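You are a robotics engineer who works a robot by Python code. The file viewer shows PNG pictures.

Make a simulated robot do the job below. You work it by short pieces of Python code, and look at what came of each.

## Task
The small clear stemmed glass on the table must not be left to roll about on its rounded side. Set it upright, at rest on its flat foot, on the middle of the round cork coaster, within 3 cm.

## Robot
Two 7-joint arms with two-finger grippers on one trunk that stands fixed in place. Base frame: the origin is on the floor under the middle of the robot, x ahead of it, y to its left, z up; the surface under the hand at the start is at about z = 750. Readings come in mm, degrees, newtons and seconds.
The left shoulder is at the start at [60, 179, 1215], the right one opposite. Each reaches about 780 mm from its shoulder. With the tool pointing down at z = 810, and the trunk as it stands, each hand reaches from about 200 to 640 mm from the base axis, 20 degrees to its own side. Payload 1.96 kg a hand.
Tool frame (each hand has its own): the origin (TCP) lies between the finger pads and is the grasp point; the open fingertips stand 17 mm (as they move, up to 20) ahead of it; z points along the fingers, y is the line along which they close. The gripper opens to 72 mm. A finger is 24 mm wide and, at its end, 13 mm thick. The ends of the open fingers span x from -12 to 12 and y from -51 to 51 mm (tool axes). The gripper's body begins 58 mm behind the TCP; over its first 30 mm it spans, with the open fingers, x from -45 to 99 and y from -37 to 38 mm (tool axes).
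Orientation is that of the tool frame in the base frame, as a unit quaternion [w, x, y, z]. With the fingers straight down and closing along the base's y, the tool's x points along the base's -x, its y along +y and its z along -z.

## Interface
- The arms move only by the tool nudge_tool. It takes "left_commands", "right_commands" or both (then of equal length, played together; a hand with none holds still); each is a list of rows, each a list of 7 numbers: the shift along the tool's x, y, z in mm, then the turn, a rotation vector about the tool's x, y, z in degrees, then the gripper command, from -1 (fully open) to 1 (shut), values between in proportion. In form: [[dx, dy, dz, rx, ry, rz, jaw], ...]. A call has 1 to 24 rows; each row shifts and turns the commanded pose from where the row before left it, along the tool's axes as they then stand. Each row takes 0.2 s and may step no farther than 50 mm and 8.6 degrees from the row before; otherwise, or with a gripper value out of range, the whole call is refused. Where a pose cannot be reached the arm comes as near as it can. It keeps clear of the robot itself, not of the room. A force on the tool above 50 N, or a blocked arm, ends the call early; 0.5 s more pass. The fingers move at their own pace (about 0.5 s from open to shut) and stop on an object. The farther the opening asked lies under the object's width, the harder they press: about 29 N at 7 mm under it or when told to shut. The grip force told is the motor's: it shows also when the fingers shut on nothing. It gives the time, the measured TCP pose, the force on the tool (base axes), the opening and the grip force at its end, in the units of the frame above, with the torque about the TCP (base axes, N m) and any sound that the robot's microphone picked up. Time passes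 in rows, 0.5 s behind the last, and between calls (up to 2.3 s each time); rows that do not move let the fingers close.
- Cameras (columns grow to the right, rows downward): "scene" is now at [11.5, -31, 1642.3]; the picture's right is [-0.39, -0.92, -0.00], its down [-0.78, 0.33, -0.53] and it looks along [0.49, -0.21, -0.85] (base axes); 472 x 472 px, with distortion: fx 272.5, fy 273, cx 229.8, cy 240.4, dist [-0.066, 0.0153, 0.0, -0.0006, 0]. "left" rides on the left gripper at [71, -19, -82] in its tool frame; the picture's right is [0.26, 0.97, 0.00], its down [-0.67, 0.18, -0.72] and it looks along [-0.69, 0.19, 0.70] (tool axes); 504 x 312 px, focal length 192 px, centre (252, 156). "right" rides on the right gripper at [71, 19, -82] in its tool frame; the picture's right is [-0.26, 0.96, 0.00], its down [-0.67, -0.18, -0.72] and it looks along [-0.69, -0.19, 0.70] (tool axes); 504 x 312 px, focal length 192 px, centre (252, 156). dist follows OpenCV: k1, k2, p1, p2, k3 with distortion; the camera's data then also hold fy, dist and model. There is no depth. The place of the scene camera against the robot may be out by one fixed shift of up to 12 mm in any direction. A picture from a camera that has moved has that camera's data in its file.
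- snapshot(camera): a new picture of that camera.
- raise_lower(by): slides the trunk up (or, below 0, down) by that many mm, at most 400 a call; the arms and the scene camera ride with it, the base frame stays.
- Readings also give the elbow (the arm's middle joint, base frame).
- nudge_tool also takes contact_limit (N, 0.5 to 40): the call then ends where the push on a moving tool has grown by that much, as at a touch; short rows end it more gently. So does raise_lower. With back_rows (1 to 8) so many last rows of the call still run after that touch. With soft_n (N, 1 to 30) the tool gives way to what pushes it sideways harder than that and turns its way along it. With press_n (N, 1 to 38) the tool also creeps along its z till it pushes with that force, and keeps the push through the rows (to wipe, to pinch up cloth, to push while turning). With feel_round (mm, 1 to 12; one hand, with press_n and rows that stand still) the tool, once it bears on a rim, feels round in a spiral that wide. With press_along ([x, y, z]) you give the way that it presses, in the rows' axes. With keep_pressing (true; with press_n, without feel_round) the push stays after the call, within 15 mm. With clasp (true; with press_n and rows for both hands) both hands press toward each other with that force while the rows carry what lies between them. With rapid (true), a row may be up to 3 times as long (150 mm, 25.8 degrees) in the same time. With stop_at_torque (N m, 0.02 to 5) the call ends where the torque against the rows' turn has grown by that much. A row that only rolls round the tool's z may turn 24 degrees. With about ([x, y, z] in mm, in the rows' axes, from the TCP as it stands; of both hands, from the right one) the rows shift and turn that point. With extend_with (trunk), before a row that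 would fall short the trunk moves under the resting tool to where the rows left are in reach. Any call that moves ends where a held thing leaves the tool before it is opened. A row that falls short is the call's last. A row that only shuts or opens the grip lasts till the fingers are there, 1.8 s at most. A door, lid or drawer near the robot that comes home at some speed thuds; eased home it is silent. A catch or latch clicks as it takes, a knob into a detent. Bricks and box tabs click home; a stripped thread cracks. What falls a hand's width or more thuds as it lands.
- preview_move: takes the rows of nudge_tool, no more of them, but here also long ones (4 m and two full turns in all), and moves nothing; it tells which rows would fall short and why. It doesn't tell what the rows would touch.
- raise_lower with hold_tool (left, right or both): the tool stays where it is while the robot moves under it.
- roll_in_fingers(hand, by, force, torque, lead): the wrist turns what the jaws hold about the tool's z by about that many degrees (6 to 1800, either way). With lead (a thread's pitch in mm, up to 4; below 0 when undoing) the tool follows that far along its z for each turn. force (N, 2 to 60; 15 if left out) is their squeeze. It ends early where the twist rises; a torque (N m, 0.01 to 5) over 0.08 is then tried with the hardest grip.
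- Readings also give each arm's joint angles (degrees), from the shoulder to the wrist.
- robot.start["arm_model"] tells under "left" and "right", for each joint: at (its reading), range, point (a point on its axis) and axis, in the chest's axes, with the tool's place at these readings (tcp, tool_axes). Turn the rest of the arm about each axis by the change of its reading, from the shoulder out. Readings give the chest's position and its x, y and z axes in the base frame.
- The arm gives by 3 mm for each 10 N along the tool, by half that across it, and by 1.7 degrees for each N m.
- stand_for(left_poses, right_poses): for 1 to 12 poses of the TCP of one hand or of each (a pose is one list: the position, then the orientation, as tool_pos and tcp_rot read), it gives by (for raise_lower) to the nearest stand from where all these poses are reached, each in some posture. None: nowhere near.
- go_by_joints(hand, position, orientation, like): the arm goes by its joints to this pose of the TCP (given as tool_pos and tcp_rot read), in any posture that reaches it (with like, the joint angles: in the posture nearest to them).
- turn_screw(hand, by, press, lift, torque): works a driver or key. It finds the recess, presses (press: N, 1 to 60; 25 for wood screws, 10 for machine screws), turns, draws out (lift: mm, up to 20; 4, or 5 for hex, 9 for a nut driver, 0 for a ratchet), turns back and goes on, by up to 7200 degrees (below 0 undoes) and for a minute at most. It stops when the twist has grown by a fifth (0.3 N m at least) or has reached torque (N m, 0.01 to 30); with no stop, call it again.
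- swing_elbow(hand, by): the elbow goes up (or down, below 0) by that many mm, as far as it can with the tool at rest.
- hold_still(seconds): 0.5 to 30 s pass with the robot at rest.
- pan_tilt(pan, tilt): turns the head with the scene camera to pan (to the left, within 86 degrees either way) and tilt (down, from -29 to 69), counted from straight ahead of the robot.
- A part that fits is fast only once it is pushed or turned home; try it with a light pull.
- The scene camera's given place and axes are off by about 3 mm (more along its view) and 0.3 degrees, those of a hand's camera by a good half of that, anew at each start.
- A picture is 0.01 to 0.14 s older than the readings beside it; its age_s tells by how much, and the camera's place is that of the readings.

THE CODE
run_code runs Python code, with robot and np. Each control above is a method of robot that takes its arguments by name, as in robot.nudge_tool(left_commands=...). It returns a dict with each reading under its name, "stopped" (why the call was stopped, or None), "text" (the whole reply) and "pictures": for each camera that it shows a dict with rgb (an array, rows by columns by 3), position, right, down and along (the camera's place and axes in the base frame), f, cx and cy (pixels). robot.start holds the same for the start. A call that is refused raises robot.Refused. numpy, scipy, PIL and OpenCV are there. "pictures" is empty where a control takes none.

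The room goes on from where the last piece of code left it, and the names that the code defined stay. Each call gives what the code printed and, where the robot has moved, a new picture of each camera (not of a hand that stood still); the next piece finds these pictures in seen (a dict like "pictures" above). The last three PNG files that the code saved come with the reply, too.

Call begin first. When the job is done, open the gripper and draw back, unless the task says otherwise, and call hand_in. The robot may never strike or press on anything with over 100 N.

Request:
begin()

```text
The code runs in /workdir/runs/start0.
t: 0.0
left_tool_pos: [402.5, -13.6, 1115.9]
left_tcp_rot: [-0.001, 0.0, 1.0, 0.0]
left_contact_force: [-0.1, 0.0, -0.1]
left_torque: [-0.02, -0.01, 0.02]
left_gripper_width: 71.9
left_gripper_force: 0.0
left_joint angles: [-26.5, 18.0, 3.0, 107.9, -1.2, 54.1, 30.0]
left_elbow: [161.5, 125.4, 1459.6]
right_tool_pos: [326.8, -311.2, 1040.4]
right_tcp_rot: [-0.001, 0.0, 1.0, 0.0]
right_contact_force: [-0.1, 0.1, 0.9]
right_torque: [-0.01, 0.01, 0.0]
right_gripper_width: 72.0
right_gripper_force: 0.0
right_joint angles: [23.7, 12.8, -2.8, 133.5, 1.1, 33.7, -27.4]
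right_elbow: [145.6, -218.5, 1470.6]
trunk travel left (down, up): [-760.0, 230.0]
chest position: [1.4, -1.6, 1215.5]
chest axes: [[1.0, -0.0002, -0.0013], [0.0002, 1.0, 0.0009], [0.0013, -0.0009, 1.0]]
head pan, tilt: [-23.2, 57.9]
at 0 s; pictures: scene, right, left
```

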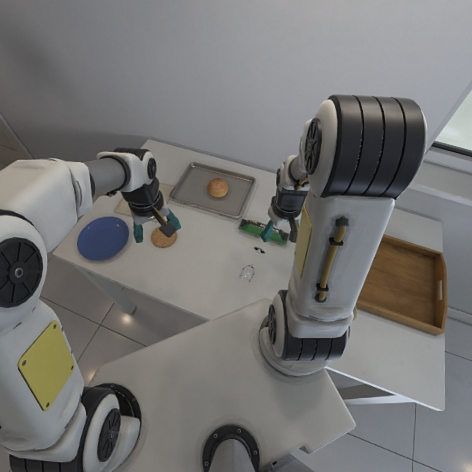

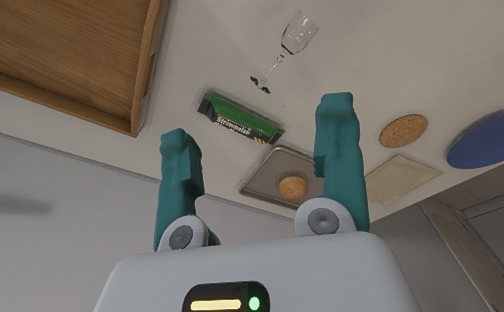

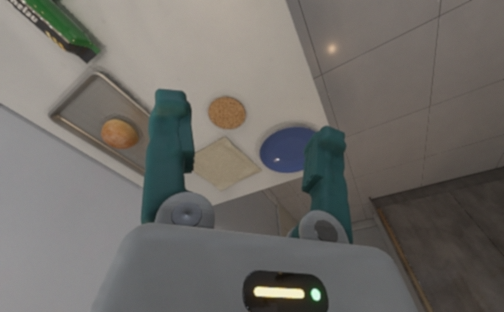

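```python
import numpy as np, cv2
from PIL import Image
print(robot.start.keys())
for k,v in robot.start['pictures'].items():
    print(k,{a:(b if a!='rgb' else b.shape) for a,b in v.items()})
print(robot.start['arm_model'])
def big(p,name,box=None,s=3):
    im=Image.fromarray(p['rgb'])
    if box: im=im.crop(box)
    im=im.resize((im.width*s,im.height*s),Image.BICUBIC); im.save(name)
P=robot.start['pictures']
big(P['scene'],'a.png',(60,130,330,330),5)
big(P['right'],'b.png',None,3)
```

```text
dict_keys(['stopped', 'text', 't', 'left_tool_pos', 'left_tcp_rot', 'left_contact_force', 'left_torque', 'left_gripper_width', 'left_gripper_force', 'left_joint angles', 'left_elbow', 'right_tool_pos', 'right_tcp_rot', 'right_contact_force', 'right_torque', 'right_gripper_width', 'right_gripper_force', 'right_joint angles', 'right_elbow', 'trunk travel left (down, up)', 'chest position', 'chest axes', 'head pan, tilt', 'pictures', 'arm_model'])
scene {'position': array([  11.5,  -31. , 1642.3]), 'right': array([-3.937e-01, -9.193e-01, -3.000e-04]), 'down': array([-0.7797,  0.334 , -0.5297]), 'along': array([ 0.487 , -0.2083, -0.8482]), 'f': 272.5, 'cx': 229.8, 'cy': 240.4, 'fy': 273.0, 'dist': array([-0.066 ,  0.0153,  0.    , -0.0006,  0.    ]), 'model': 'radial', 'age_s': 0.094, 'rgb': (472, 472, 3)}
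right {'position': array([ 254.7, -292. , 1122.4]), 'right': array([2.619e-01, 9.651e-01, 1.000e-04]), 'down': array([ 0.6747, -0.1831,  0.715 ]), 'along': array([ 0.6901, -0.1872, -0.6991]), 'f': 192.5, 'cx': 252.0, 'cy': 156.0, 'age_s': 0.092, 'rgb': (312, 504, 3)}
left {'position': array([ 330.8,  -32.4, 1199.4]), 'right': array([-0.2615,  0.9652,  0.0018]), 'down': array([0.6761, 0.1819, 0.7141]), 'along': array([ 0.6889,  0.1879, -0.7   ]), 'f': 192.5, 'cx': 252.0, 'cy': 156.0, 'age_s': 0.115, 'rgb': (312, 504, 3)}
{'left': {'at': [-26.49, 18.05, 2.99, 107.89, -1.16, 54.07, 30.01], 'range': [[-129.0, 129.0], [-18.0, 155.0], [-147.0, 147.0], [2.0, 147.0], [-164.0, 164.0], [-115.0, 55.0], [-172.0, 172.0]], 'point': [[58.5, 179.5, -99.7], [58.4, 179.6, 0.3], [80.7, 168.5, 77.4], [161.5, 126.2, 246.5], [249.6, 76.1, 215.8], [399.1, -10.3, 91.2], [399.2, -10.3, 21.2]], 'axis': [[-0.0013, 0.0009, 1.0], [0.4461, 0.895, -0.0002], [-0.276, 0.1374, -0.9513], [0.49, 0.8716, -0.0163], [-0.7021, 0.4056, 0.5853], [0.5003, 0.8659, 0.0001], [-0.0017, 0.0009, 1.0]], 'slides': [False, False, False, False, False, False, False], 'tcp': [399.4, -10.4, -96.8], 'tool_axes': [[-1.0, 0.0002, -0.0017], [0.0002, 1.0, -0.0009], [0.0017, -0.0009, -1.0]]}, 'right': {'at': [23.73, 12.77, -2.79, 133.48, 1.13, 33.75, -27.36], 'range': [[-129.0, 129.0], [-18.0, 155.0], [-147.0, 147.0], [2.0, 147.0], [-164.0, 164.0], [-115.0, 55.0], [-172.0, 172.0]], 'point': [[58.5, -177.6, -99.4], [58.4, -177.5, 0.6], [74.6, -184.6, 79.6], [142.8, -216.4, 256.4], [218.1, -254.6, 192.5], [323.5, -309.2, 15.7], [323.6, -309.2, -54.3]], 'axis': [[0.0013, -0.0009, -1.0], [0.4024, 0.9155, -0.0002], [0.201, -0.0881, 0.9756], [0.4453, 0.8953, -0.0109], [0.4948, -0.2562, -0.8304], [0.4599, 0.888, 0.0001], [0.0018, -0.0009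, -1.0]], 'slides': [False, False, False, False, False, False, False], 'tcp': [323.8, -309.3, -172.3], 'tool_axes': [[-1.0, 0.0003, -0.0018], [0.0003, 1.0, -0.0009], [0.0018, -0.0009, -1.0]]}}
at 0 s; pictures: a.png, b.png
```

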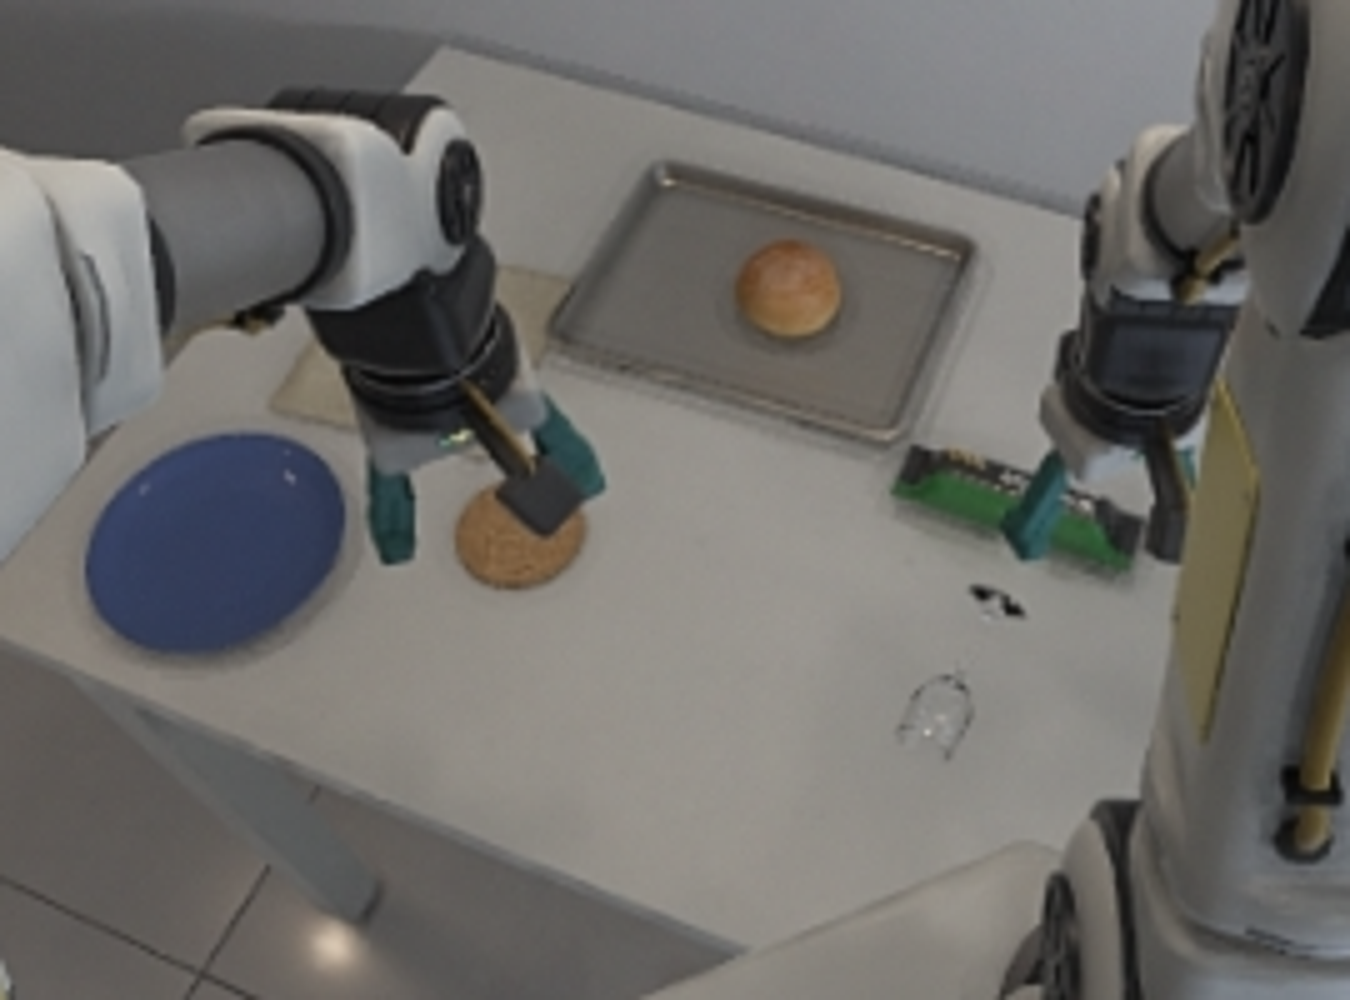

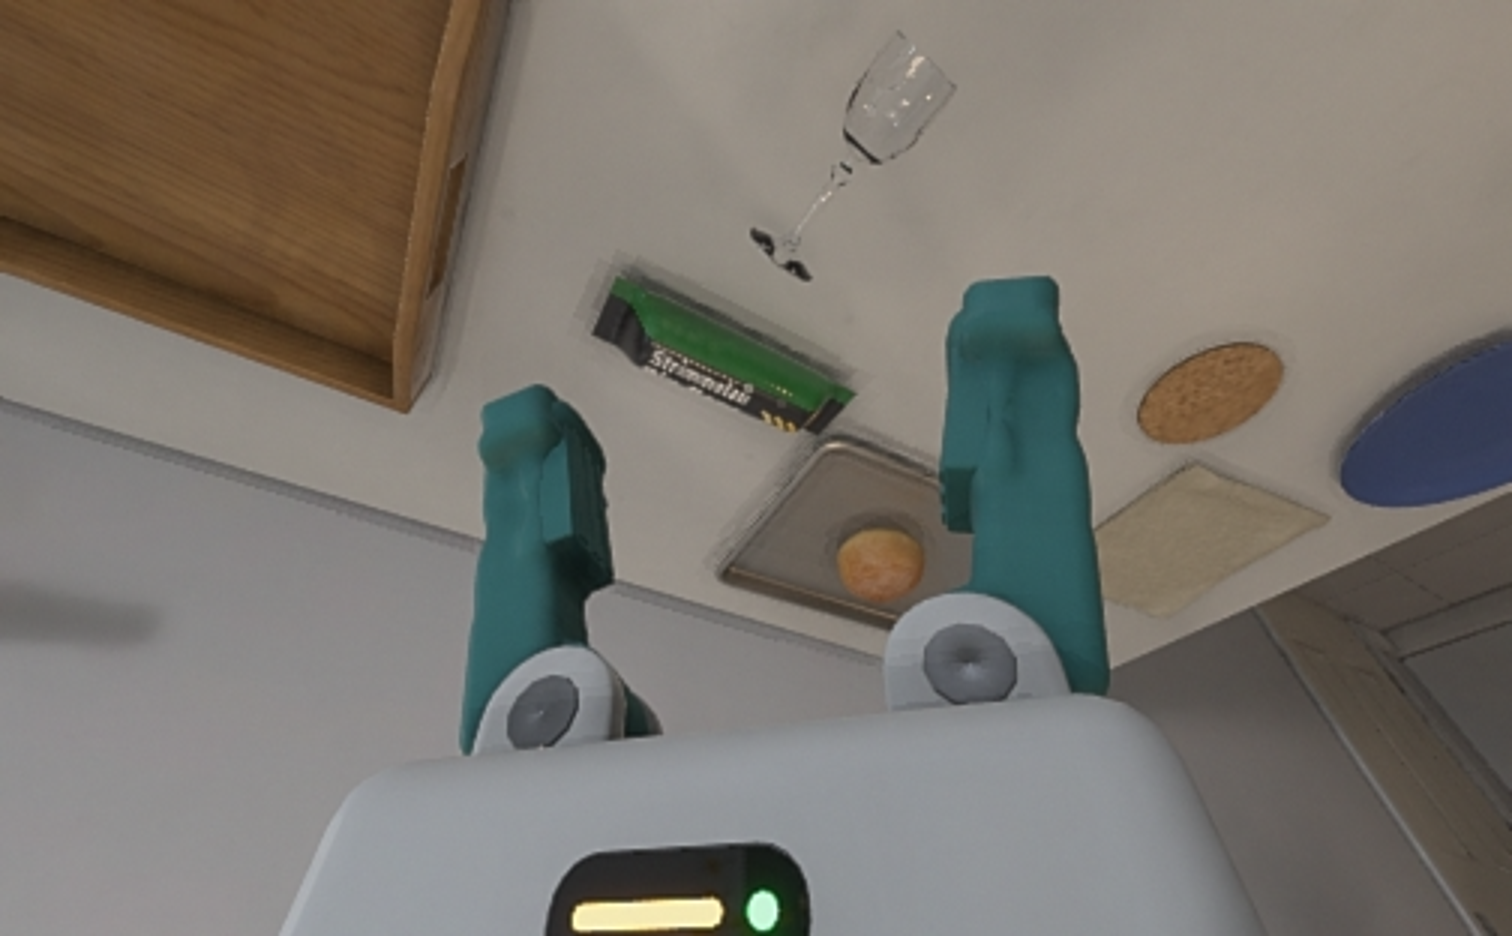

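```python
from scipy.spatial.transform import Rotation as Rot
np.set_printoptions(precision=2,suppress=True)
def ray(p,u,v):
    fy=p.get('fy',p['f'])
    if 'dist' in p:
        K=np.array([[p['f'],0,p['cx']],[0,fy,p['cy']],[0,0,1]])
        x,y=cv2.undistortPoints(np.array([[[u,v]]],float),K,np.array(p['dist']))[0,0]
    else: x,y=(u-p['cx'])/p['f'],(v-p['cy'])/fy
    d=x*np.array(p['right'])+y*np.array(p['down'])+np.array(p['along'])
    return np.array(p['position'],float),d/np.linalg.norm(d)
def onz(p,u,v,z):
    o,d=ray(p,u,v); return o+d*(z-o[2])/d[2]
def tri(obs):
    A=np.zeros((3,3));b=np.zeros(3);rs=[]
    for p,u,v in obs:
        o,d=ray(p,u,v);M=np.eye(3)-np.outer(d,d);A+=M;b+=M@o;rs.append((o,M))
    x=np.linalg.solve(A,b); return x,[round(float(np.linalg.norm(M@(x-o))),1) for o,M in rs]
def proj(p,X):
    X=np.atleast_2d(X)-np.array(p['position'])
    x=X@p['right']/(X@p['along']);y=X@p['down']/(X@p['along'])
    if 'dist' in p:
        k1,k2,p1,p2,k3=p['dist'];r2=x*x+y*y;k=1+k1*r2+k2*r2**2+k3*r2**3
        x,y=x*k+2*p1*x*y+p2*(r2+2*x*x),y*k+p1*(r2+2*y*y)+2*p2*x*y
    return np.c_[p['f']*x+p['cx'],p.get('fy',p['f'])*y+p['cy']]
S,R,L=P['scene'],P['right'],P['left']
print('coaster',tri([(S,60+521/5-.5,130+535/5-.5),(R,1211/3-.5,393/3-.5),(L,227,112)]))
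print('coaster RL',tri([(R,1211/3-.5,393/3-.5),(L,227,112)]))
print('foot',tri([(S,60+998/5-.5,130+602/5-.5),(R,781/3-.5,255/3-.5)]))
print('bowl base',tri([(S,60+955/5-.5,130+675/5-.5),(R,858/3-.5,153/3-.5)]))
print('mouth',tri([(S,60+923/5-.5,130+748/5-.5),(R,928/3-.5,60/3-.5)]))
for n,(u,v) in dict(f1=(752,230),f2=(811,279),m1=(899,32),m2=(956,87),b1=(843,125),b2=(897,158)).items(): print(n,onz(R,u/3-.5,v/3-.5,773))
for u,v in [(1138,415),(1284,368),(1190,440),(1230,345)]: print(onz(R,u/3-.5,v/3-.5,755))
```

```text
coaster (array([625.31, -20.51, 760.97]), [7.4, 2.5, 5.1])
coaster RL (array([619.43, -22.1 , 762.32]), [0.9, 0.9])
foot (array([ 412.64, -318.87,  796.88]), [5.5, 5.5])
bowl base (array([ 369.71, -266.16,  799.98]), [6.7, 6.7])
mouth (array([ 339.34, -226.64,  782.41]), [3.3, 3.3])
f1 [ 397.81 -334.27  773.  ]
f2 [ 438.49 -305.97  773.  ]
m1 [ 323.17 -239.06  773.  ]
m2 [ 353.99 -212.8   773.  ]
b1 [ 356.02 -271.85  773.  ]
b2 [ 380.14 -245.39  773.  ]
[637.67 -68.66 755.  ]
[615.69  30.93 755.  ]
[680.15 -19.81 755.  ]
[581.52 -15.58 755.  ]
at 0 s; pictures: none, as the robot has not moved
```

```python
state=dict(robot.start)
def Rq(q): return Rot.from_quat([q[1],q[2],q[3],q[0]])
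def qof(R): 
    q=R.as_quat(); return [float(q[3]),float(q[0]),float(q[1]),float(q[2])]
def pose(h): return np.array(state[h+'_tool_pos'],float),Rq(state[h+'_tcp_rot'])
def upd(r):
    state.update({k:v for k,v in r.items()}); return r
def mkrows(p0,R0,p1,R1,jaw,step=30,astep=6,nmin=1):
    rv=(R0.inv()*R1).as_rotvec()
    n=int(max(nmin,np.ceil(np.linalg.norm(p1-p0)/step),np.ceil(np.degrees(np.linalg.norm(rv))/astep)))
    rows=[]
    for i in range(n):
        Ri=R0*Rot.from_rotvec(rv*i/n)
        rows.append([float(x) for x in Ri.inv().apply((p1-p0)/n)]+[float(x) for x in np.degrees(rv/n)]+[jaw])
    return rows
def rep(h,r):
    p,Rr=pose(h); M=Rr.as_matrix()
    print(h,'stopped',r['stopped'],'pos',p,'x',M[:,0].round(3),'z',M[:,2].round(3),'F',r[h+'_contact_force'],'T',r[h+'_torque'],'w',r[h+'_gripper_width'],r[h+'_gripper_force'],'q',r[h+'_joint angles'])
def move(h,p1,R1=None,jaw=-1,step=30,astep=6,nmin=1,**kw):
    p0,R0=pose(h)
    if R1 is None: R1=R0
    rows=mkrows(p0,R0,np.array(p1,float),R1,jaw,step,astep,nmin)
    for i in range(0,len(rows),24):
        r=upd(robot.nudge_tool(**{h+'_commands':rows[i:i+24]},**kw))
        if r['stopped']: break
    rep(h,r); return r
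def prev(h,p1,R1=None,jaw=-1):
    p0,R0=pose(h)
    if R1 is None: R1=R0
    rows=mkrows(p0,R0,np.array(p1,float),R1,jaw,50,8)
    print(robot.preview_move(**{h+'_commands':rows[:24]})['text'])
def Rxz(x,z):
    z=np.array(z,float);z/=np.linalg.norm(z);x=np.array(x,float);x-=z*(x@z);x/=np.linalg.norm(x)
    return Rot.from_matrix(np.c_[x,np.cross(z,x),z])
a=np.array([-0.65,0.76,0]);a/=np.linalg.norm(a)
Rg=Rxz(a,[0,0,-1])
prev('left',[330,300,1116])
prev('right',[365,-255,920],Rg)
for az in (0,20,40,60):
  for dn in (0,15):
    d=np.array([np.cos(np.radians(az))*np.cos(np.radians(dn)),np.sin(np.radians(az))*np.cos(np.radians(dn)),-np.sin(np.radians(dn))])
    print(az,dn,robot.stand_for(right_poses=[[620,-20,850]+qof(Rxz([0,0,1],d)),[360,-250,772]+qof(Rg)])['text'])
```

```text
every row is in reach
every row is in reach
0 0 by: -100.0
0 15 by: -100.0
20 0 by: -100.0
20 15 by: -100.0
40 0 by: -200.0
40 15 by: -100.0
60 0 by: -300.0
60 15 by: -300.0
at 0 s; pictures: scene
```

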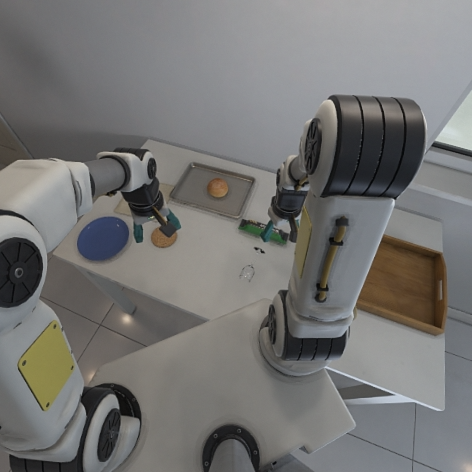

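```python
views={}
r=move('left',[480,0,1020]); views['L1']=r['pictures']['left']
r=move('left',[330,300,1116]); views['L2']=r['pictures']['left']
r=move('right',[375,-265,920],Rg); views['R1']=r['pictures']['right']; views['S1']=r['pictures']['scene']
big(views['L1'],'a.png');big(views['R1'],'b.png')
```

```text
left stopped None pos [ 477.8    3.9 1020.1] x [-1. -0.  0.] z [-0.  0. -1.] F [0.2, 0.0, 0.7] T [0.02, 0.01, 0.02] w 71.9 0.1 q [-21.5, 40.0, 1.5, 93.2, -1.4, 46.9, 23.6]
Traceback (most recent call last):
  File "code4", line 3, in <module>
    r=move('left',[480,0,1020]); views['L1']=r['pictures']['left']
                                             ~~~~~~~~~~~~~^^^^^^^^
KeyError: 'left'
at 2 s; pictures: scene, left
```

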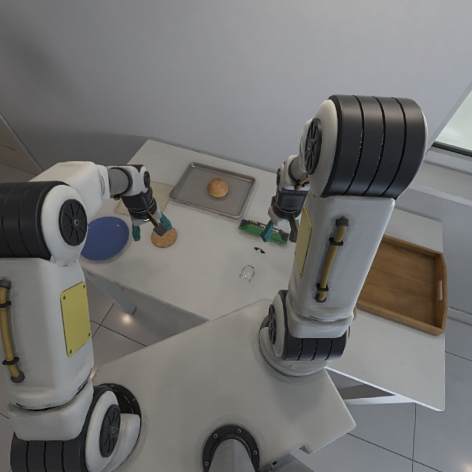

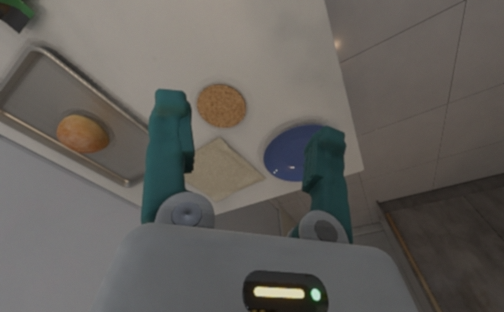

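```python
print(r['text'], r['pictures'].keys())
def snap(c):
    r=robot.snapshot(camera=c); return r['pictures'][c]
views['L1']=seen['left']
r=move('left',[330,300,1116]); views['L2']=snap('left')
r=move('right',[375,-265,920],Rg); views['R1']=snap('right'); views['S1']=snap('scene')
big(views['L1'],'a.png');big(views['R1'],'b.png')
```

```text
t: 2.2
left_tool_pos: [477.8, 3.9, 1020.1]
left_tcp_rot: [-0.001, 0.0, 1.0, 0.001]
left_contact_force: [0.2, 0.0, 0.7]
left_torque: [0.02, 0.01, 0.02]
left_gripper_width: 71.9
left_gripper_force: 0.1
left_joint angles: [-21.5, 40.0, 1.5, 93.2, -1.4, 46.9, 23.6]
left_elbow: [246.6, 103.5, 1397.2]
right_tool_pos: [327.0, -311.3, 1040.6]
right_tcp_rot: [-0.001, 0.0, 1.0, 0.001]
right_contact_force: [0.8, 0.0, -0.9]
right_torque: [0.02, 0.02, -0.01]
right_gripper_width: 72.0
right_gripper_force: 0.1
right_joint angles: [23.8, 12.7, -2.8, 133.5, 1.2, 33.9, -27.5]
right_elbow: [145.6, -218.5, 1470.6]
left joints allow a turn about the tool's z of: [220.0, -170.0]
trunk travel left (down, up): [-760.0, 230.0]
chest position: [1.8, -1.6, 1215.5]
chest axes: [[1.0, 0.0, -0.0016], [0.0, 1.0, 0.0009], [0.0016, -0.0009, 1.0]]
head pan, tilt: [-23.2, 57.9] dict_keys([])
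left stopped None pos [ 333.7  298.7 1118.9] x [-1. -0.  0.] z [-0.  0. -1.] F [-0.7, -0.3, 0.4] T [0.01, 0.0, 0.01] w 71.9 0.0 q [11.2, 0.6, -12.6, 130.0, 0.1, 49.4, -23.9]
right stopped None pos [ 375.5 -265.1  920.1] x [-0.65  0.76 -0.  ] z [-0. -0. -1.] F [0.3, 0.8, 0.2] T [-0.02, 0.0, 0.01] w 72.0 0.2 q [7.7, 40.6, -7.9, 122.8, 17.1, 17.6, 19.6]
at 9 s; pictures: scene, right, left, a.png, b.png
```

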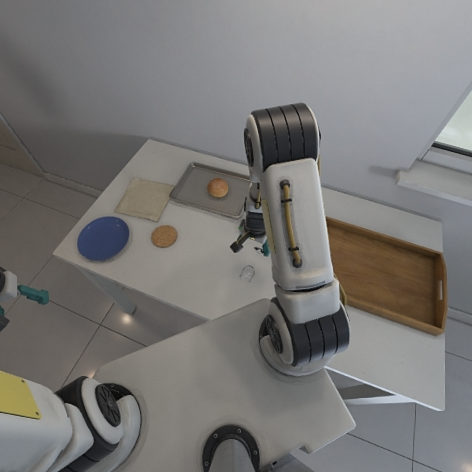

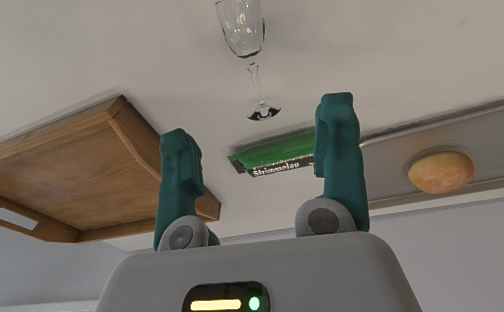

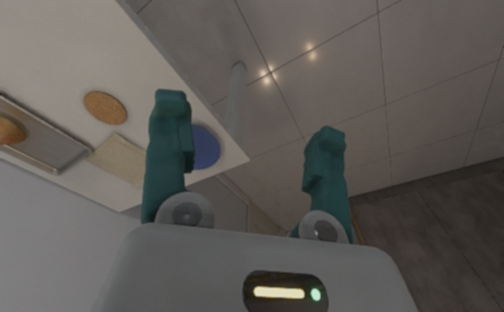

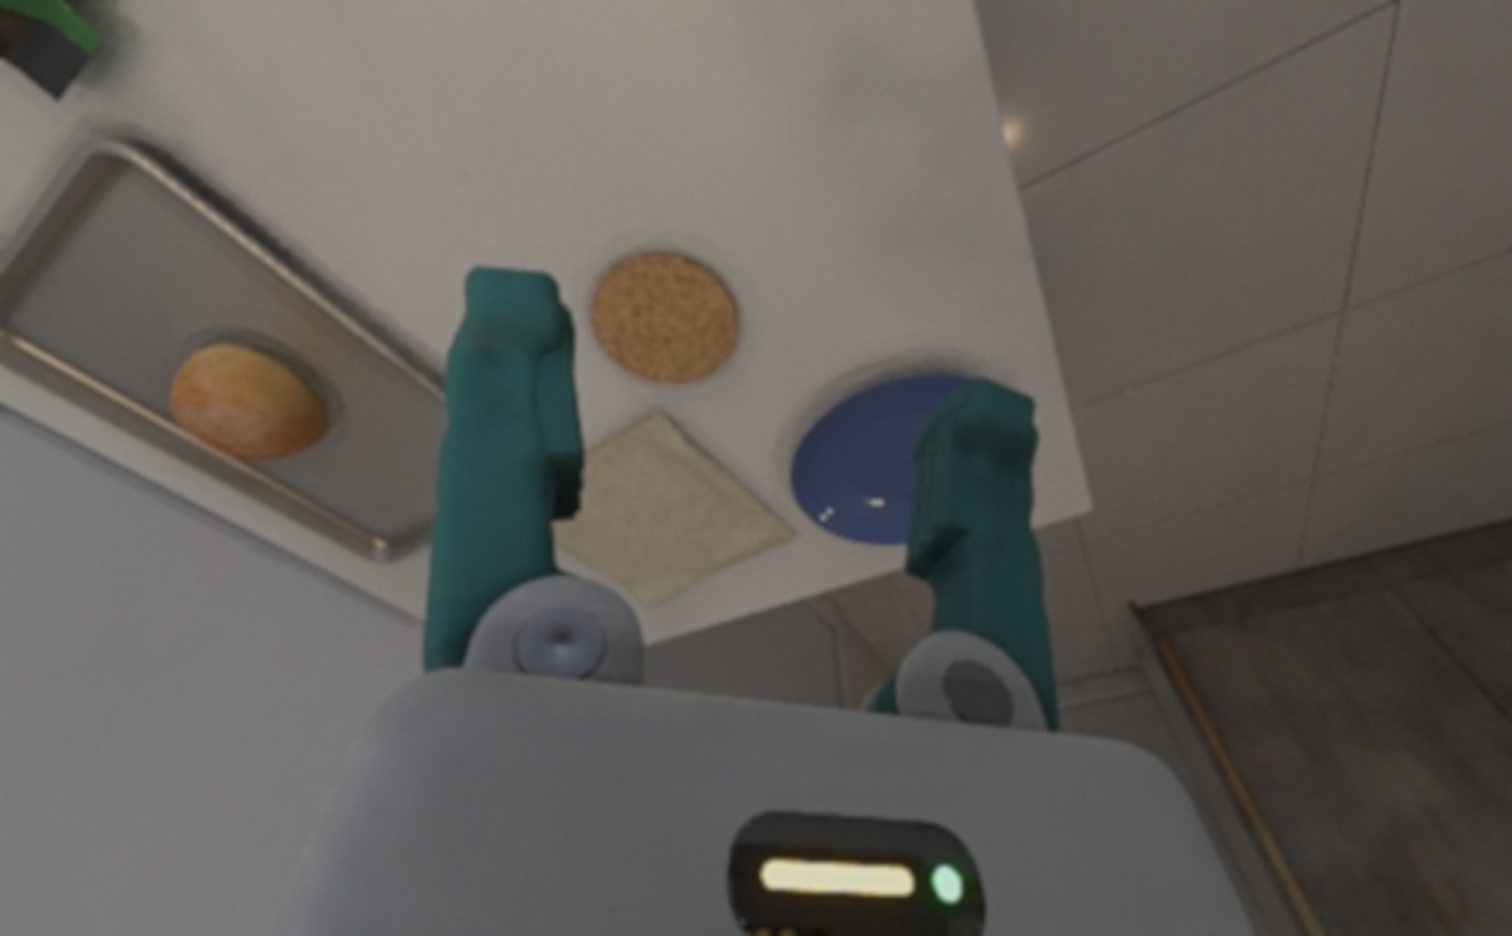

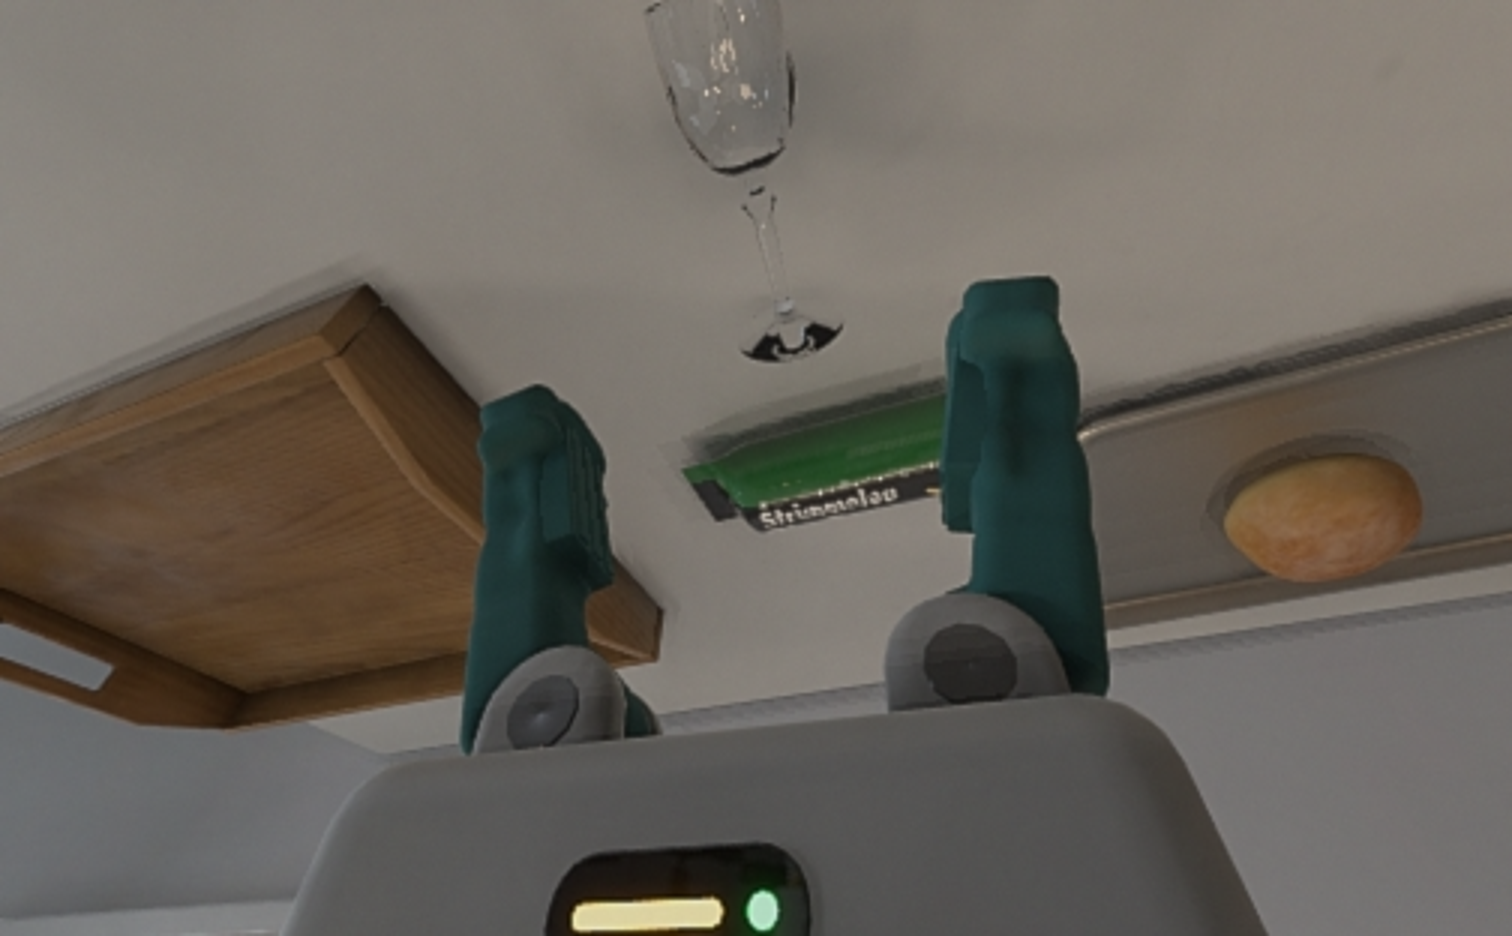

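```python
r=move('right',[345,-230,870],Rg); views['R2']=snap('right')
R3=Rxz([-1,-0.35,0],[0,0,-1])
prev('right',[355,-285,870],R3)
r=move('right',[355,-285,870],R3); views['R3']=snap('right')
big(views['R2'],'a.png',(150,0,350,160),7);big(views['R3'],'b.png',(150,0,400,180),6)
for u,v in [(54,252),(210,319),(445,410),(150,139),(442,221)]: print(onz(views['S1'],u,v,750))
```

```text
right stopped None pos [ 344.3 -228.   870.2] x [-0.65  0.76 -0.  ] z [-0. -0. -1.] F [0.2, 0.1, 0.7] T [-0.01, -0.02, 0.0] w 72.0 0.2 q [7.1, 48.6, -2.7, 126.4, 20.1, 5.4, 20.7]
every row is in reach
right stopped None pos [ 355.2 -287.5  870.3] x [-0.94 -0.34 -0.01] z [ 0.01  0.01 -1.  ] F [-1.1, -0.7, -0.4] T [-0.02, -0.04, 0.01] w 72.0 0.0 q [24.7, 50.0, 4.0, 120.9, -17.5, 9.3, -24.4]
[741.82 394.06 750.  ]
[269.91 -69.89 750.  ]
[-253.7 -595.9  750. ]
[1246.23 -114.35  750.  ]
[  261.04 -1109.01   750.  ]
at 12 s; pictures: scene, right, a.png, b.png
```

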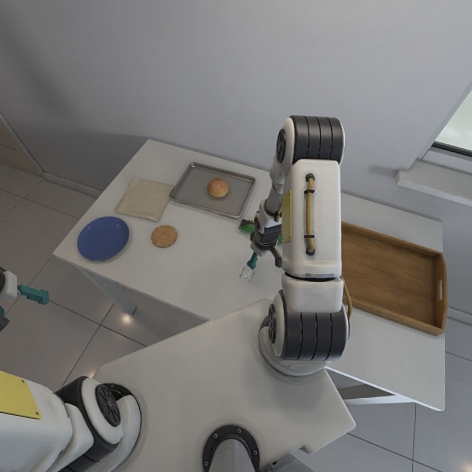

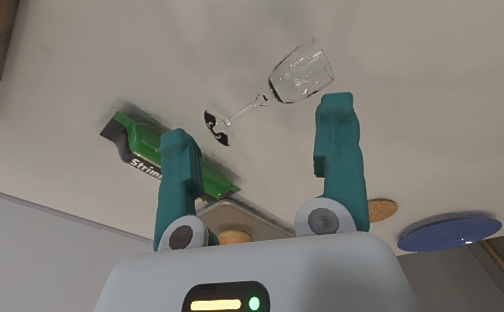

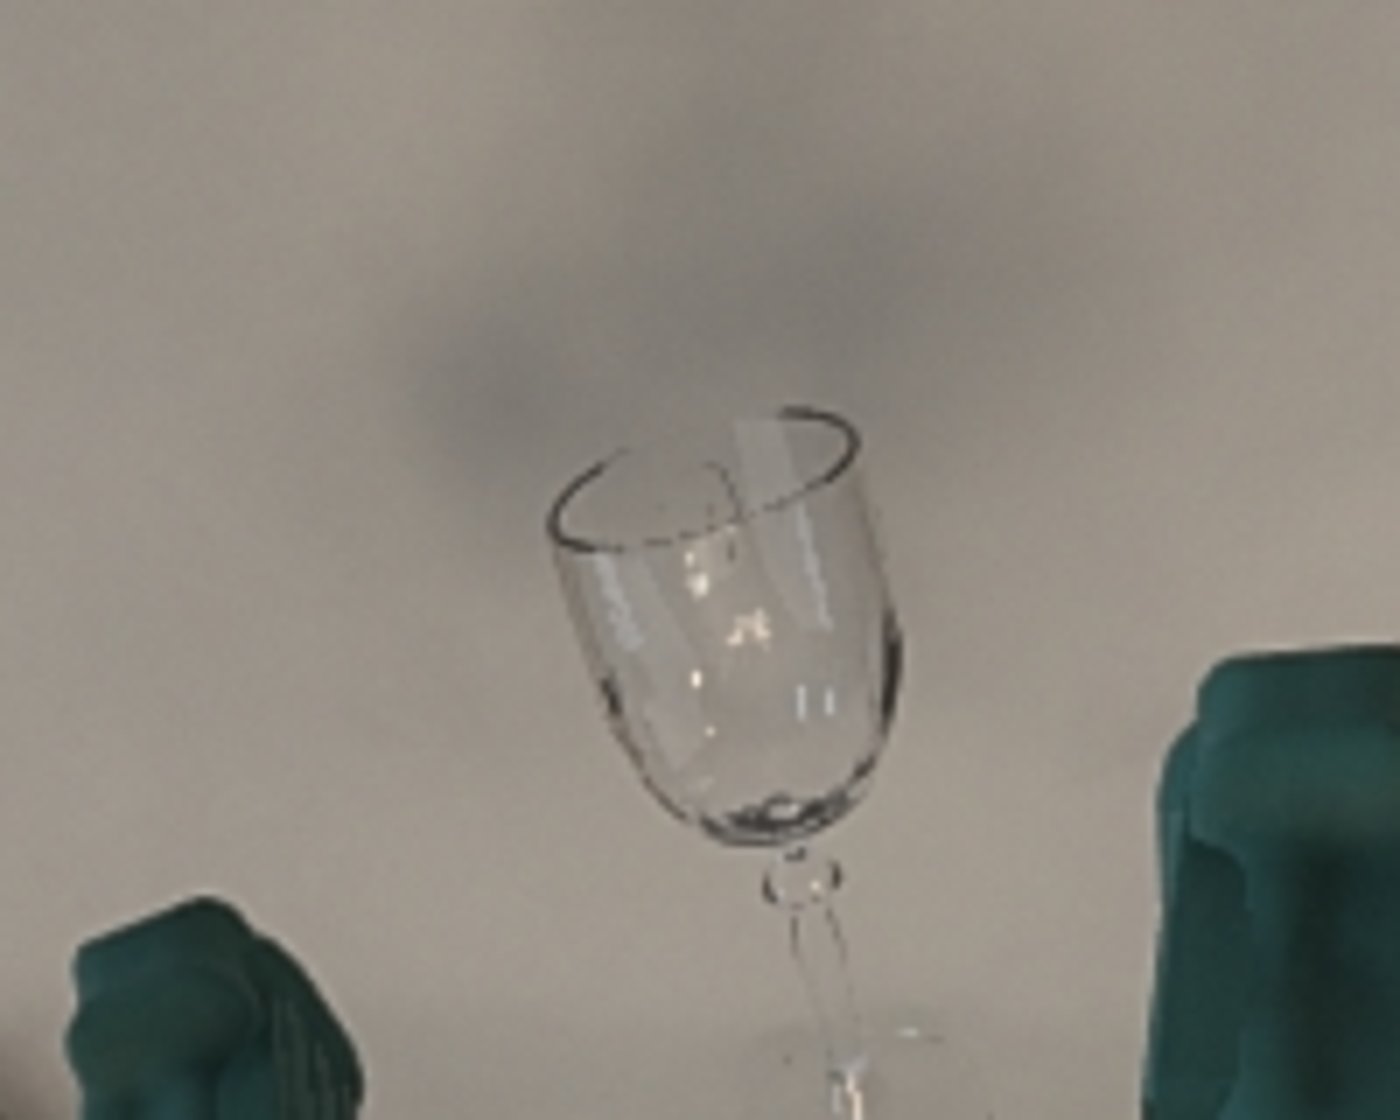

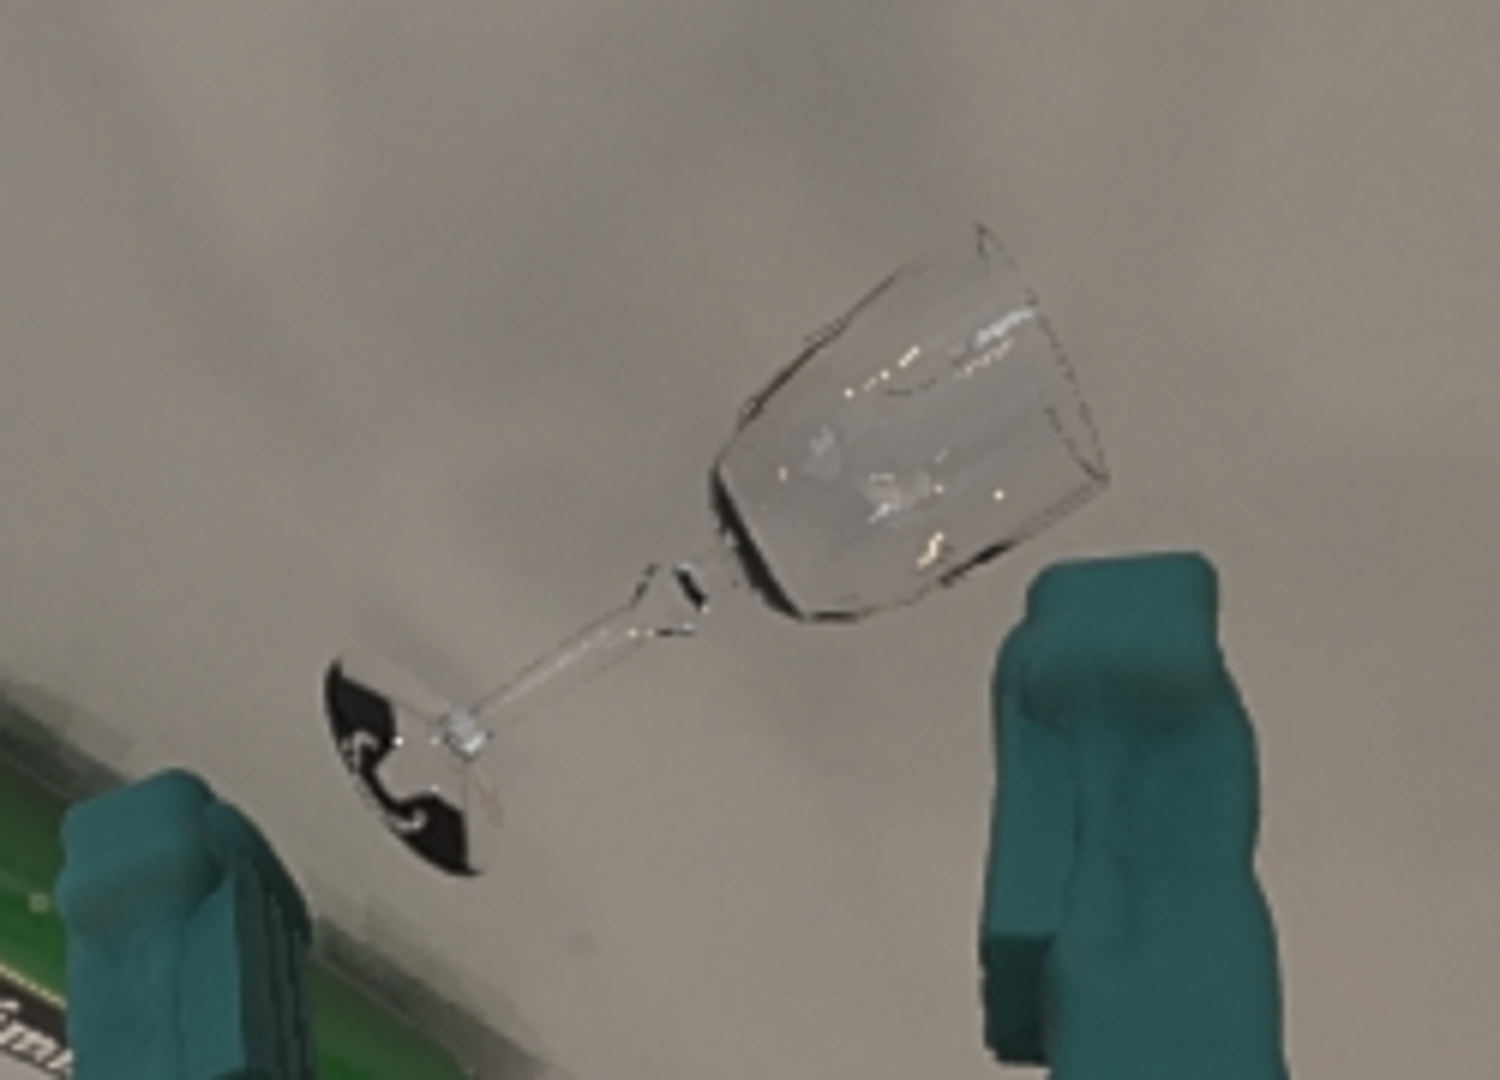

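```python
views['R0']=R
def c0(u,v): return (views['R0'],u/3-.5,v/3-.5)
def c1(u,v): return (views['R1'],u/3-.5,v/3-.5)
def c2(u,v): return (views['R2'],150+u/7-.5,v/7-.5)
def c3(u,v): return (views['R3'],150+u/6-.5,v/6-.5)
mouth=tri([c0(928,60),c2(704,480),c3(1046,353)]);print('mouth',mouth)
knop=tri([c0(841,174),c1(759,203),c2(802,882),c3(673,598)]);print('knop',knop)
low=tri([c0(792,240),c1(785,306),c2(848,1085),c3(465,733)]);print('low',low)
foot=tri([c0(781,255),c1(792,333),c3(408,765)]);print('foot',foot)
ax=mouth[0]-foot[0];Lg=np.linalg.norm(ax);ax/=Lg;print(ax,Lg,np.degrees(np.arcsin(ax[2])))
def dist_axis(c):
    o,d=ray(*c);n=np.cross(d,ax);n/=np.linalg.norm(n)
    dd=(o-foot[0])@n
    t=np.linalg.lstsq(np.c_[ax,-d],o-foot[0],rcond=None)[0][0]
    return round(t,1),round(dd,1)
for c in [c2(548,525),c2(860,440),c2(603,700),c2(903,660),c3(980,226),c3(1110,480),c3(893,276),c3(980,568),c3(810,340),c3(855,618),c3(335,658),c3(482,876),c1(741,351),c1(844,324),c0(751,230),c0(811,279)]: print(dist_axis(c))
# coaster via colour segmentation
def cork(p,uv,rad=45):
    im=p['rgb'].astype(float); m=((im[...,0]-im[...,2])/(im.sum(2)+1)>0.12).astype(np.uint8)
    n,lab=cv2.connectedComponents(m); mm=(lab==lab[uv[1],uv[0]]).astype(np.uint8)
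    cs,_=cv2.findContours(mm,cv2.RETR_EXTERNAL,cv2.CHAIN_APPROX_NONE); return cs[0][:,0,:]
def circ(p,pts,z):
    X=np.array([onz(p,u,v,z) for u,v in pts])[:,:2]
    s=np.linalg.lstsq(np.c_[2*X,np.ones(len(X))],(X**2).sum(1),rcond=None)[0]; return s[:2],np.sqrt(s[2]+s[:2]@s[:2])
for z in (750,755,760):
  print(z,[circ(p,cork(p,uv),z) for p,uv in [(L,(227,112)),(views['L1'],(221,105)),(views['L2'],(105,107)),(R,(403,131)),(views['S1'],(164,236))]])
```

```text
mouth (array([ 338.96, -225.08,  770.52]), [0.5, 1.4, 1.6])
knop (array([ 380.69, -276.16,  772.63]), [0.8, 0.6, 0.8, 1.2])
low (array([ 409.44, -311.3 ,  774.87]), [0.8, 0.7, 0.8, 0.7])
foot (array([ 417.97, -321.4 ,  773.98]), [0.8, 0.7, 0.3])
[-0.63  0.77 -0.03] 124.62985439248834 -1.5906804073543623
(np.float64(124.5), np.float64(-20.4))
(np.float64(123.6), np.float64(21.6))
(np.float64(99.1), np.float64(-20.9))
(np.float64(92.6), np.float64(22.4))
(np.float64(125.2), np.float64(-20.6))
(np.float64(126.2), np.float64(20.2))
(np.float64(112.3), np.float64(-21.9))
(np.float64(104.7), np.float64(21.8))
(np.float64(98.1), np.float64(-21.3))
(np.float64(84.5), np.float64(18.6))
(np.float64(0.8), np.float64(-23.6))
(np.float64(1.5), np.float64(25.0))
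(np.float64(-1.5), np.float64(-24.2))
(np.float64(-1.6), np.float64(23.9))
(np.float64(1.0), np.float64(-23.8))
(np.float64(2.1), np.float64(23.6))
750 [(array([631.82, -21.52]), np.float64(49.339572246296726)), (array([632.49, -20.9 ]), np.float64(50.07951610427403)), (array([636.32, -26.98]), np.float64(49.96676017253708)), (array([637.26, -14.2 ]), np.float64(51.21766744230914)), (array([645.39, -19.95]), np.float64(48.81403133771))]
755 [(array([628.48, -21.64]), np.float64(48.79062284435114)), (array([629.31, -20.84]), np.float64(49.37137815030704)), (array([632.17, -23.59]), np.float64(49.41243623016997)), (array([632.12, -17.93]), np.float64(50.529997363860566)), (array([641.84, -20.01]), np.float64(48.54050207996899))]
760 [(array([625.13, -21.76]), np.float64(48.24167344241075)), (array([626.12, -20.78]), np.float64(48.66324019634286)), (array([628.03, -20.21]), np.float64(48.85811228771489)), (array([626.98, -21.66]), np.float64(49.84232728542715)), (array([638.29, -20.06]), np.float64(48.26697282222047))]
at 12 s; pictures: none, as the robot has not moved
```

```python
ax=np.array([ax[0],ax[1],0]);ax/=np.linalg.norm(ax);ax[2]=-0.022;ax/=np.linalg.norm(ax)
F0=np.array([418,-321.4,774.]);G=F0+103*ax;print(G)
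zt=np.array([0,0,-1.]);zt-=ax*(ax@zt)
Rg=Rxz(ax,zt)
r=move('right',[G[0],G[1],870],Rg)
r=upd(robot.raise_lower(by=-100,hold_tool='right'));rep('right',r);print(r['chest position'],r['left_tool_pos'])
prev('right',[G[0],G[1],776],Rg)
def Rplace(az): return Rxz([0,0,1],[np.cos(np.radians(az)),np.sin(np.radians(az)),0])
def prevpath(h,way,jaw=-1):
    p0,R0=pose(h);rows=[]
    for p1,R1 in way:
        rows+=mkrows(p0,R0,np.array(p1,float),R1,jaw,120,15);p0,R0=np.array(p1,float),R1
    print(len(rows),robot.preview_move(**{h+'_commands':rows})['text'])
for az in (0,15,30):
    prevpath('right',[([400,-230,930],Rg),([560,-150,930],Rplace(az)),([627,-21,900],Rplace(az)),([627,-21,855],Rplace(az)),([627-90*np.cos(np.radians(az)),-21-90*np.sin(np.radians(az)),865],Rplace(az))])
```

```text
[ 352.69 -241.78  771.73]
right stopped None pos [ 352.5 -242.3  868.7] x [-0.63  0.77 -0.02] z [ 0.01 -0.02 -1.  ] F [1.2, -0.3, -0.2] T [0.01, 0.03, 0.01] w 72.0 0.1 q [7.7, 49.1, -3.9, 124.5, 19.9, 6.1, 20.8]
right stopped None pos [ 352.1 -242.1  868.9] x [-0.64  0.77 -0.02] z [ 0.01 -0.02 -1.  ] F [0.3, -0.5, -0.1] T [-0.01, -0.01, 0.02] w 72.0 0.1 q [-1.8, 28.4, -13.8, 132.2, 16.7, 20.1, 24.6]
[1.2, 0.2, 1117.8] [331.5, 299.5, 1017.5]
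every row is in reach
15 every row is in reach
15 every row is in reach
14 every row is in reach
at 17 s; pictures: scene, right, left
```

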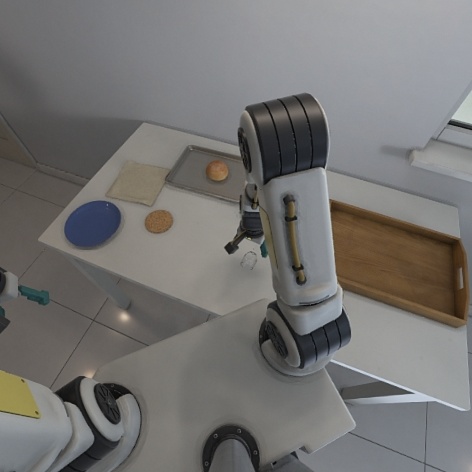

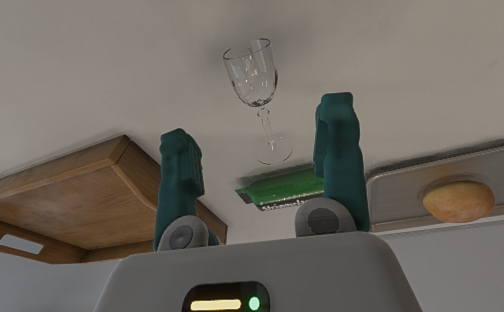

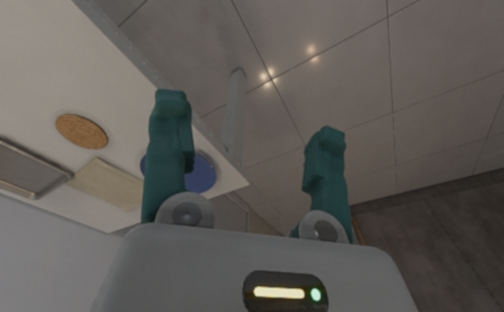

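```python
def jw(w): return float(1-w/36)
for w in (48,40,72):
    r=upd(robot.nudge_tool(right_commands=[[0,0,0,0,0,0,jw(w)]]));print(w,r['right_gripper_width'],r['right_gripper_force'])
r=move('right',[G[0],G[1],815],Rg,step=15)
views['R4']=snap('right')
prof=[(0,24),(66,6),(85,18.6),(103,21.8),(125,20.6)]
def overlay(p,F,axx,name,box,s):
    im=np.array(Image.fromarray(p['rgb']).crop(box).resize(((box[2]-box[0])*s,(box[3]-box[1])*s),Image.BICUBIC))
    e1=np.cross(axx,[0.3,0.5,0.8]);e1/=np.linalg.norm(e1);e2=np.cross(axx,e1)
    for t,rr in prof:
        th=np.linspace(0,2*np.pi,30)[:,None]
        for u,v in proj(p,F+t*axx+rr*(np.cos(th)*e1+np.sin(th)*e2)):
            cv2.circle(im,(int((u+.5-box[0])*s),int((v+.5-box[1])*s)),2,(255,0,0),-1)
    Image.fromarray(im).save(name)
overlay(views['R4'],F0,ax,'a.png',(140,40,380,250),5)
```

```text
48 48.0 0.0
40 39.9 0.1
72 72.1 0.0
right stopped None pos [ 353.2 -243.5  815. ] x [-0.63  0.77 -0.02] z [ 0.01 -0.02 -1.  ] F [0.2, -1.0, -0.5] T [-0.01, -0.02, -0.04] w 72.1 0.1 q [4.0, 39.9, -7.7, 128.6, 20.0, 11.5, 21.1]
at 21 s; pictures: scene, right, a.png
```

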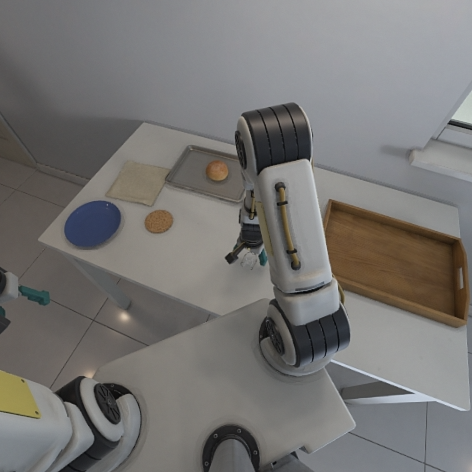

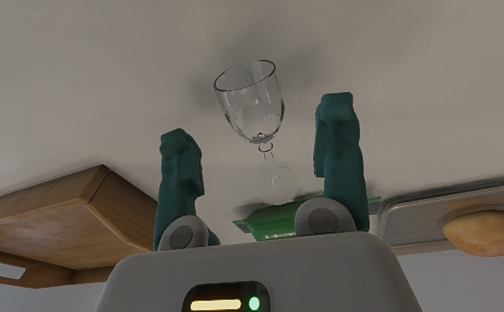

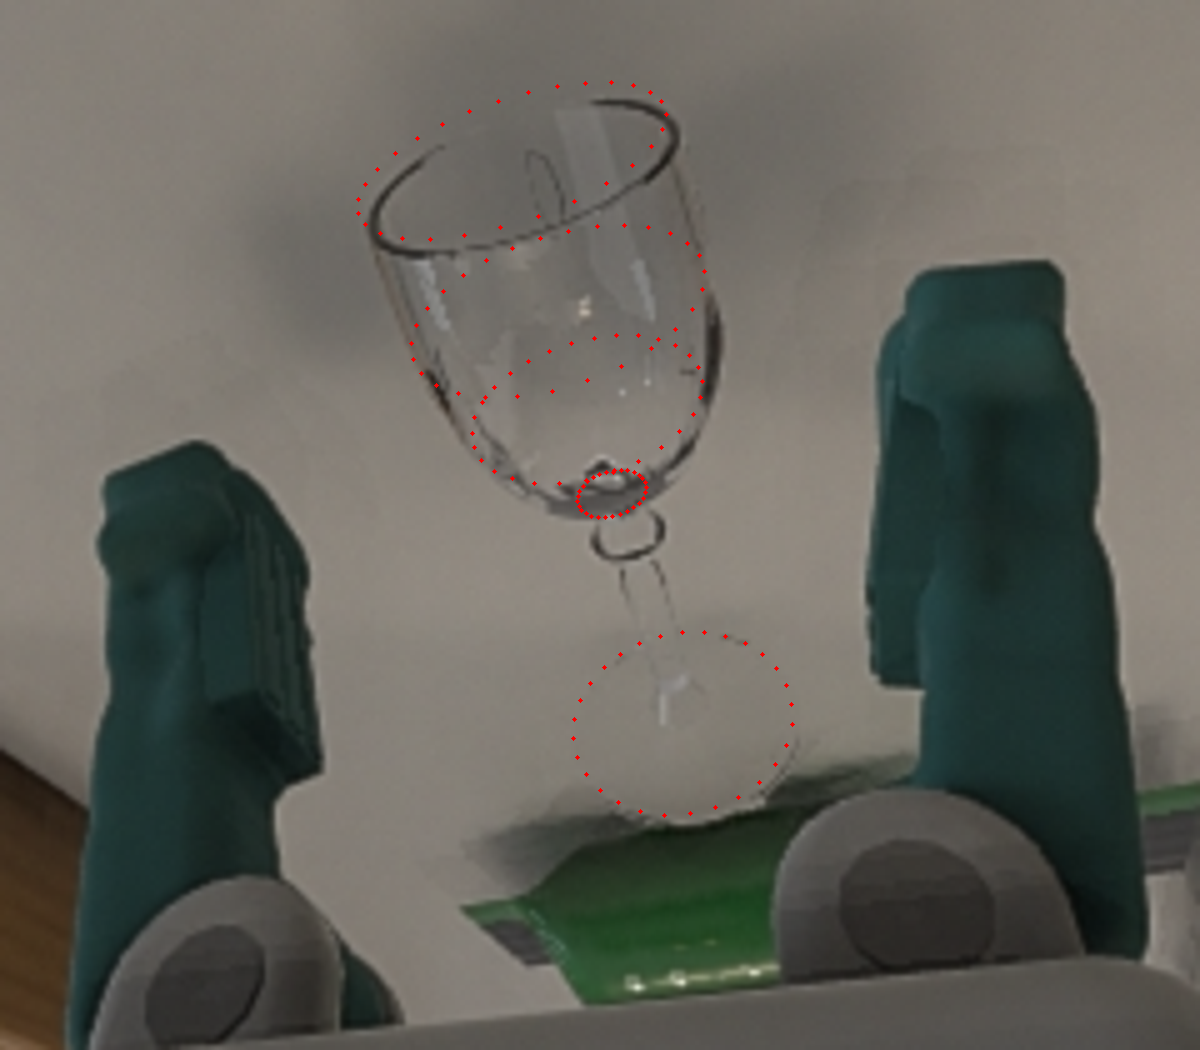

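```python
r=move('right',[G[0]+1,G[1]-0.5,775],Rg,step=5,contact_limit=5)
views['R5']=snap('right')
overlay(views['R5'],F0,ax,'a.png',(140,40,380,250),5)
```

```text
right stopped None pos [ 352.8 -241.9  777.1] x [-0.64  0.77 -0.02] z [ 0.01 -0.01 -1.  ] F [0.6, 0.3, -0.3] T [0.01, -0.02, -0.01] w 72.1 0.1 q [8.2, 48.1, -3.7, 125.1, 20.7, 6.2, 19.5]
at 23 s; pictures: scene, right, a.png
```

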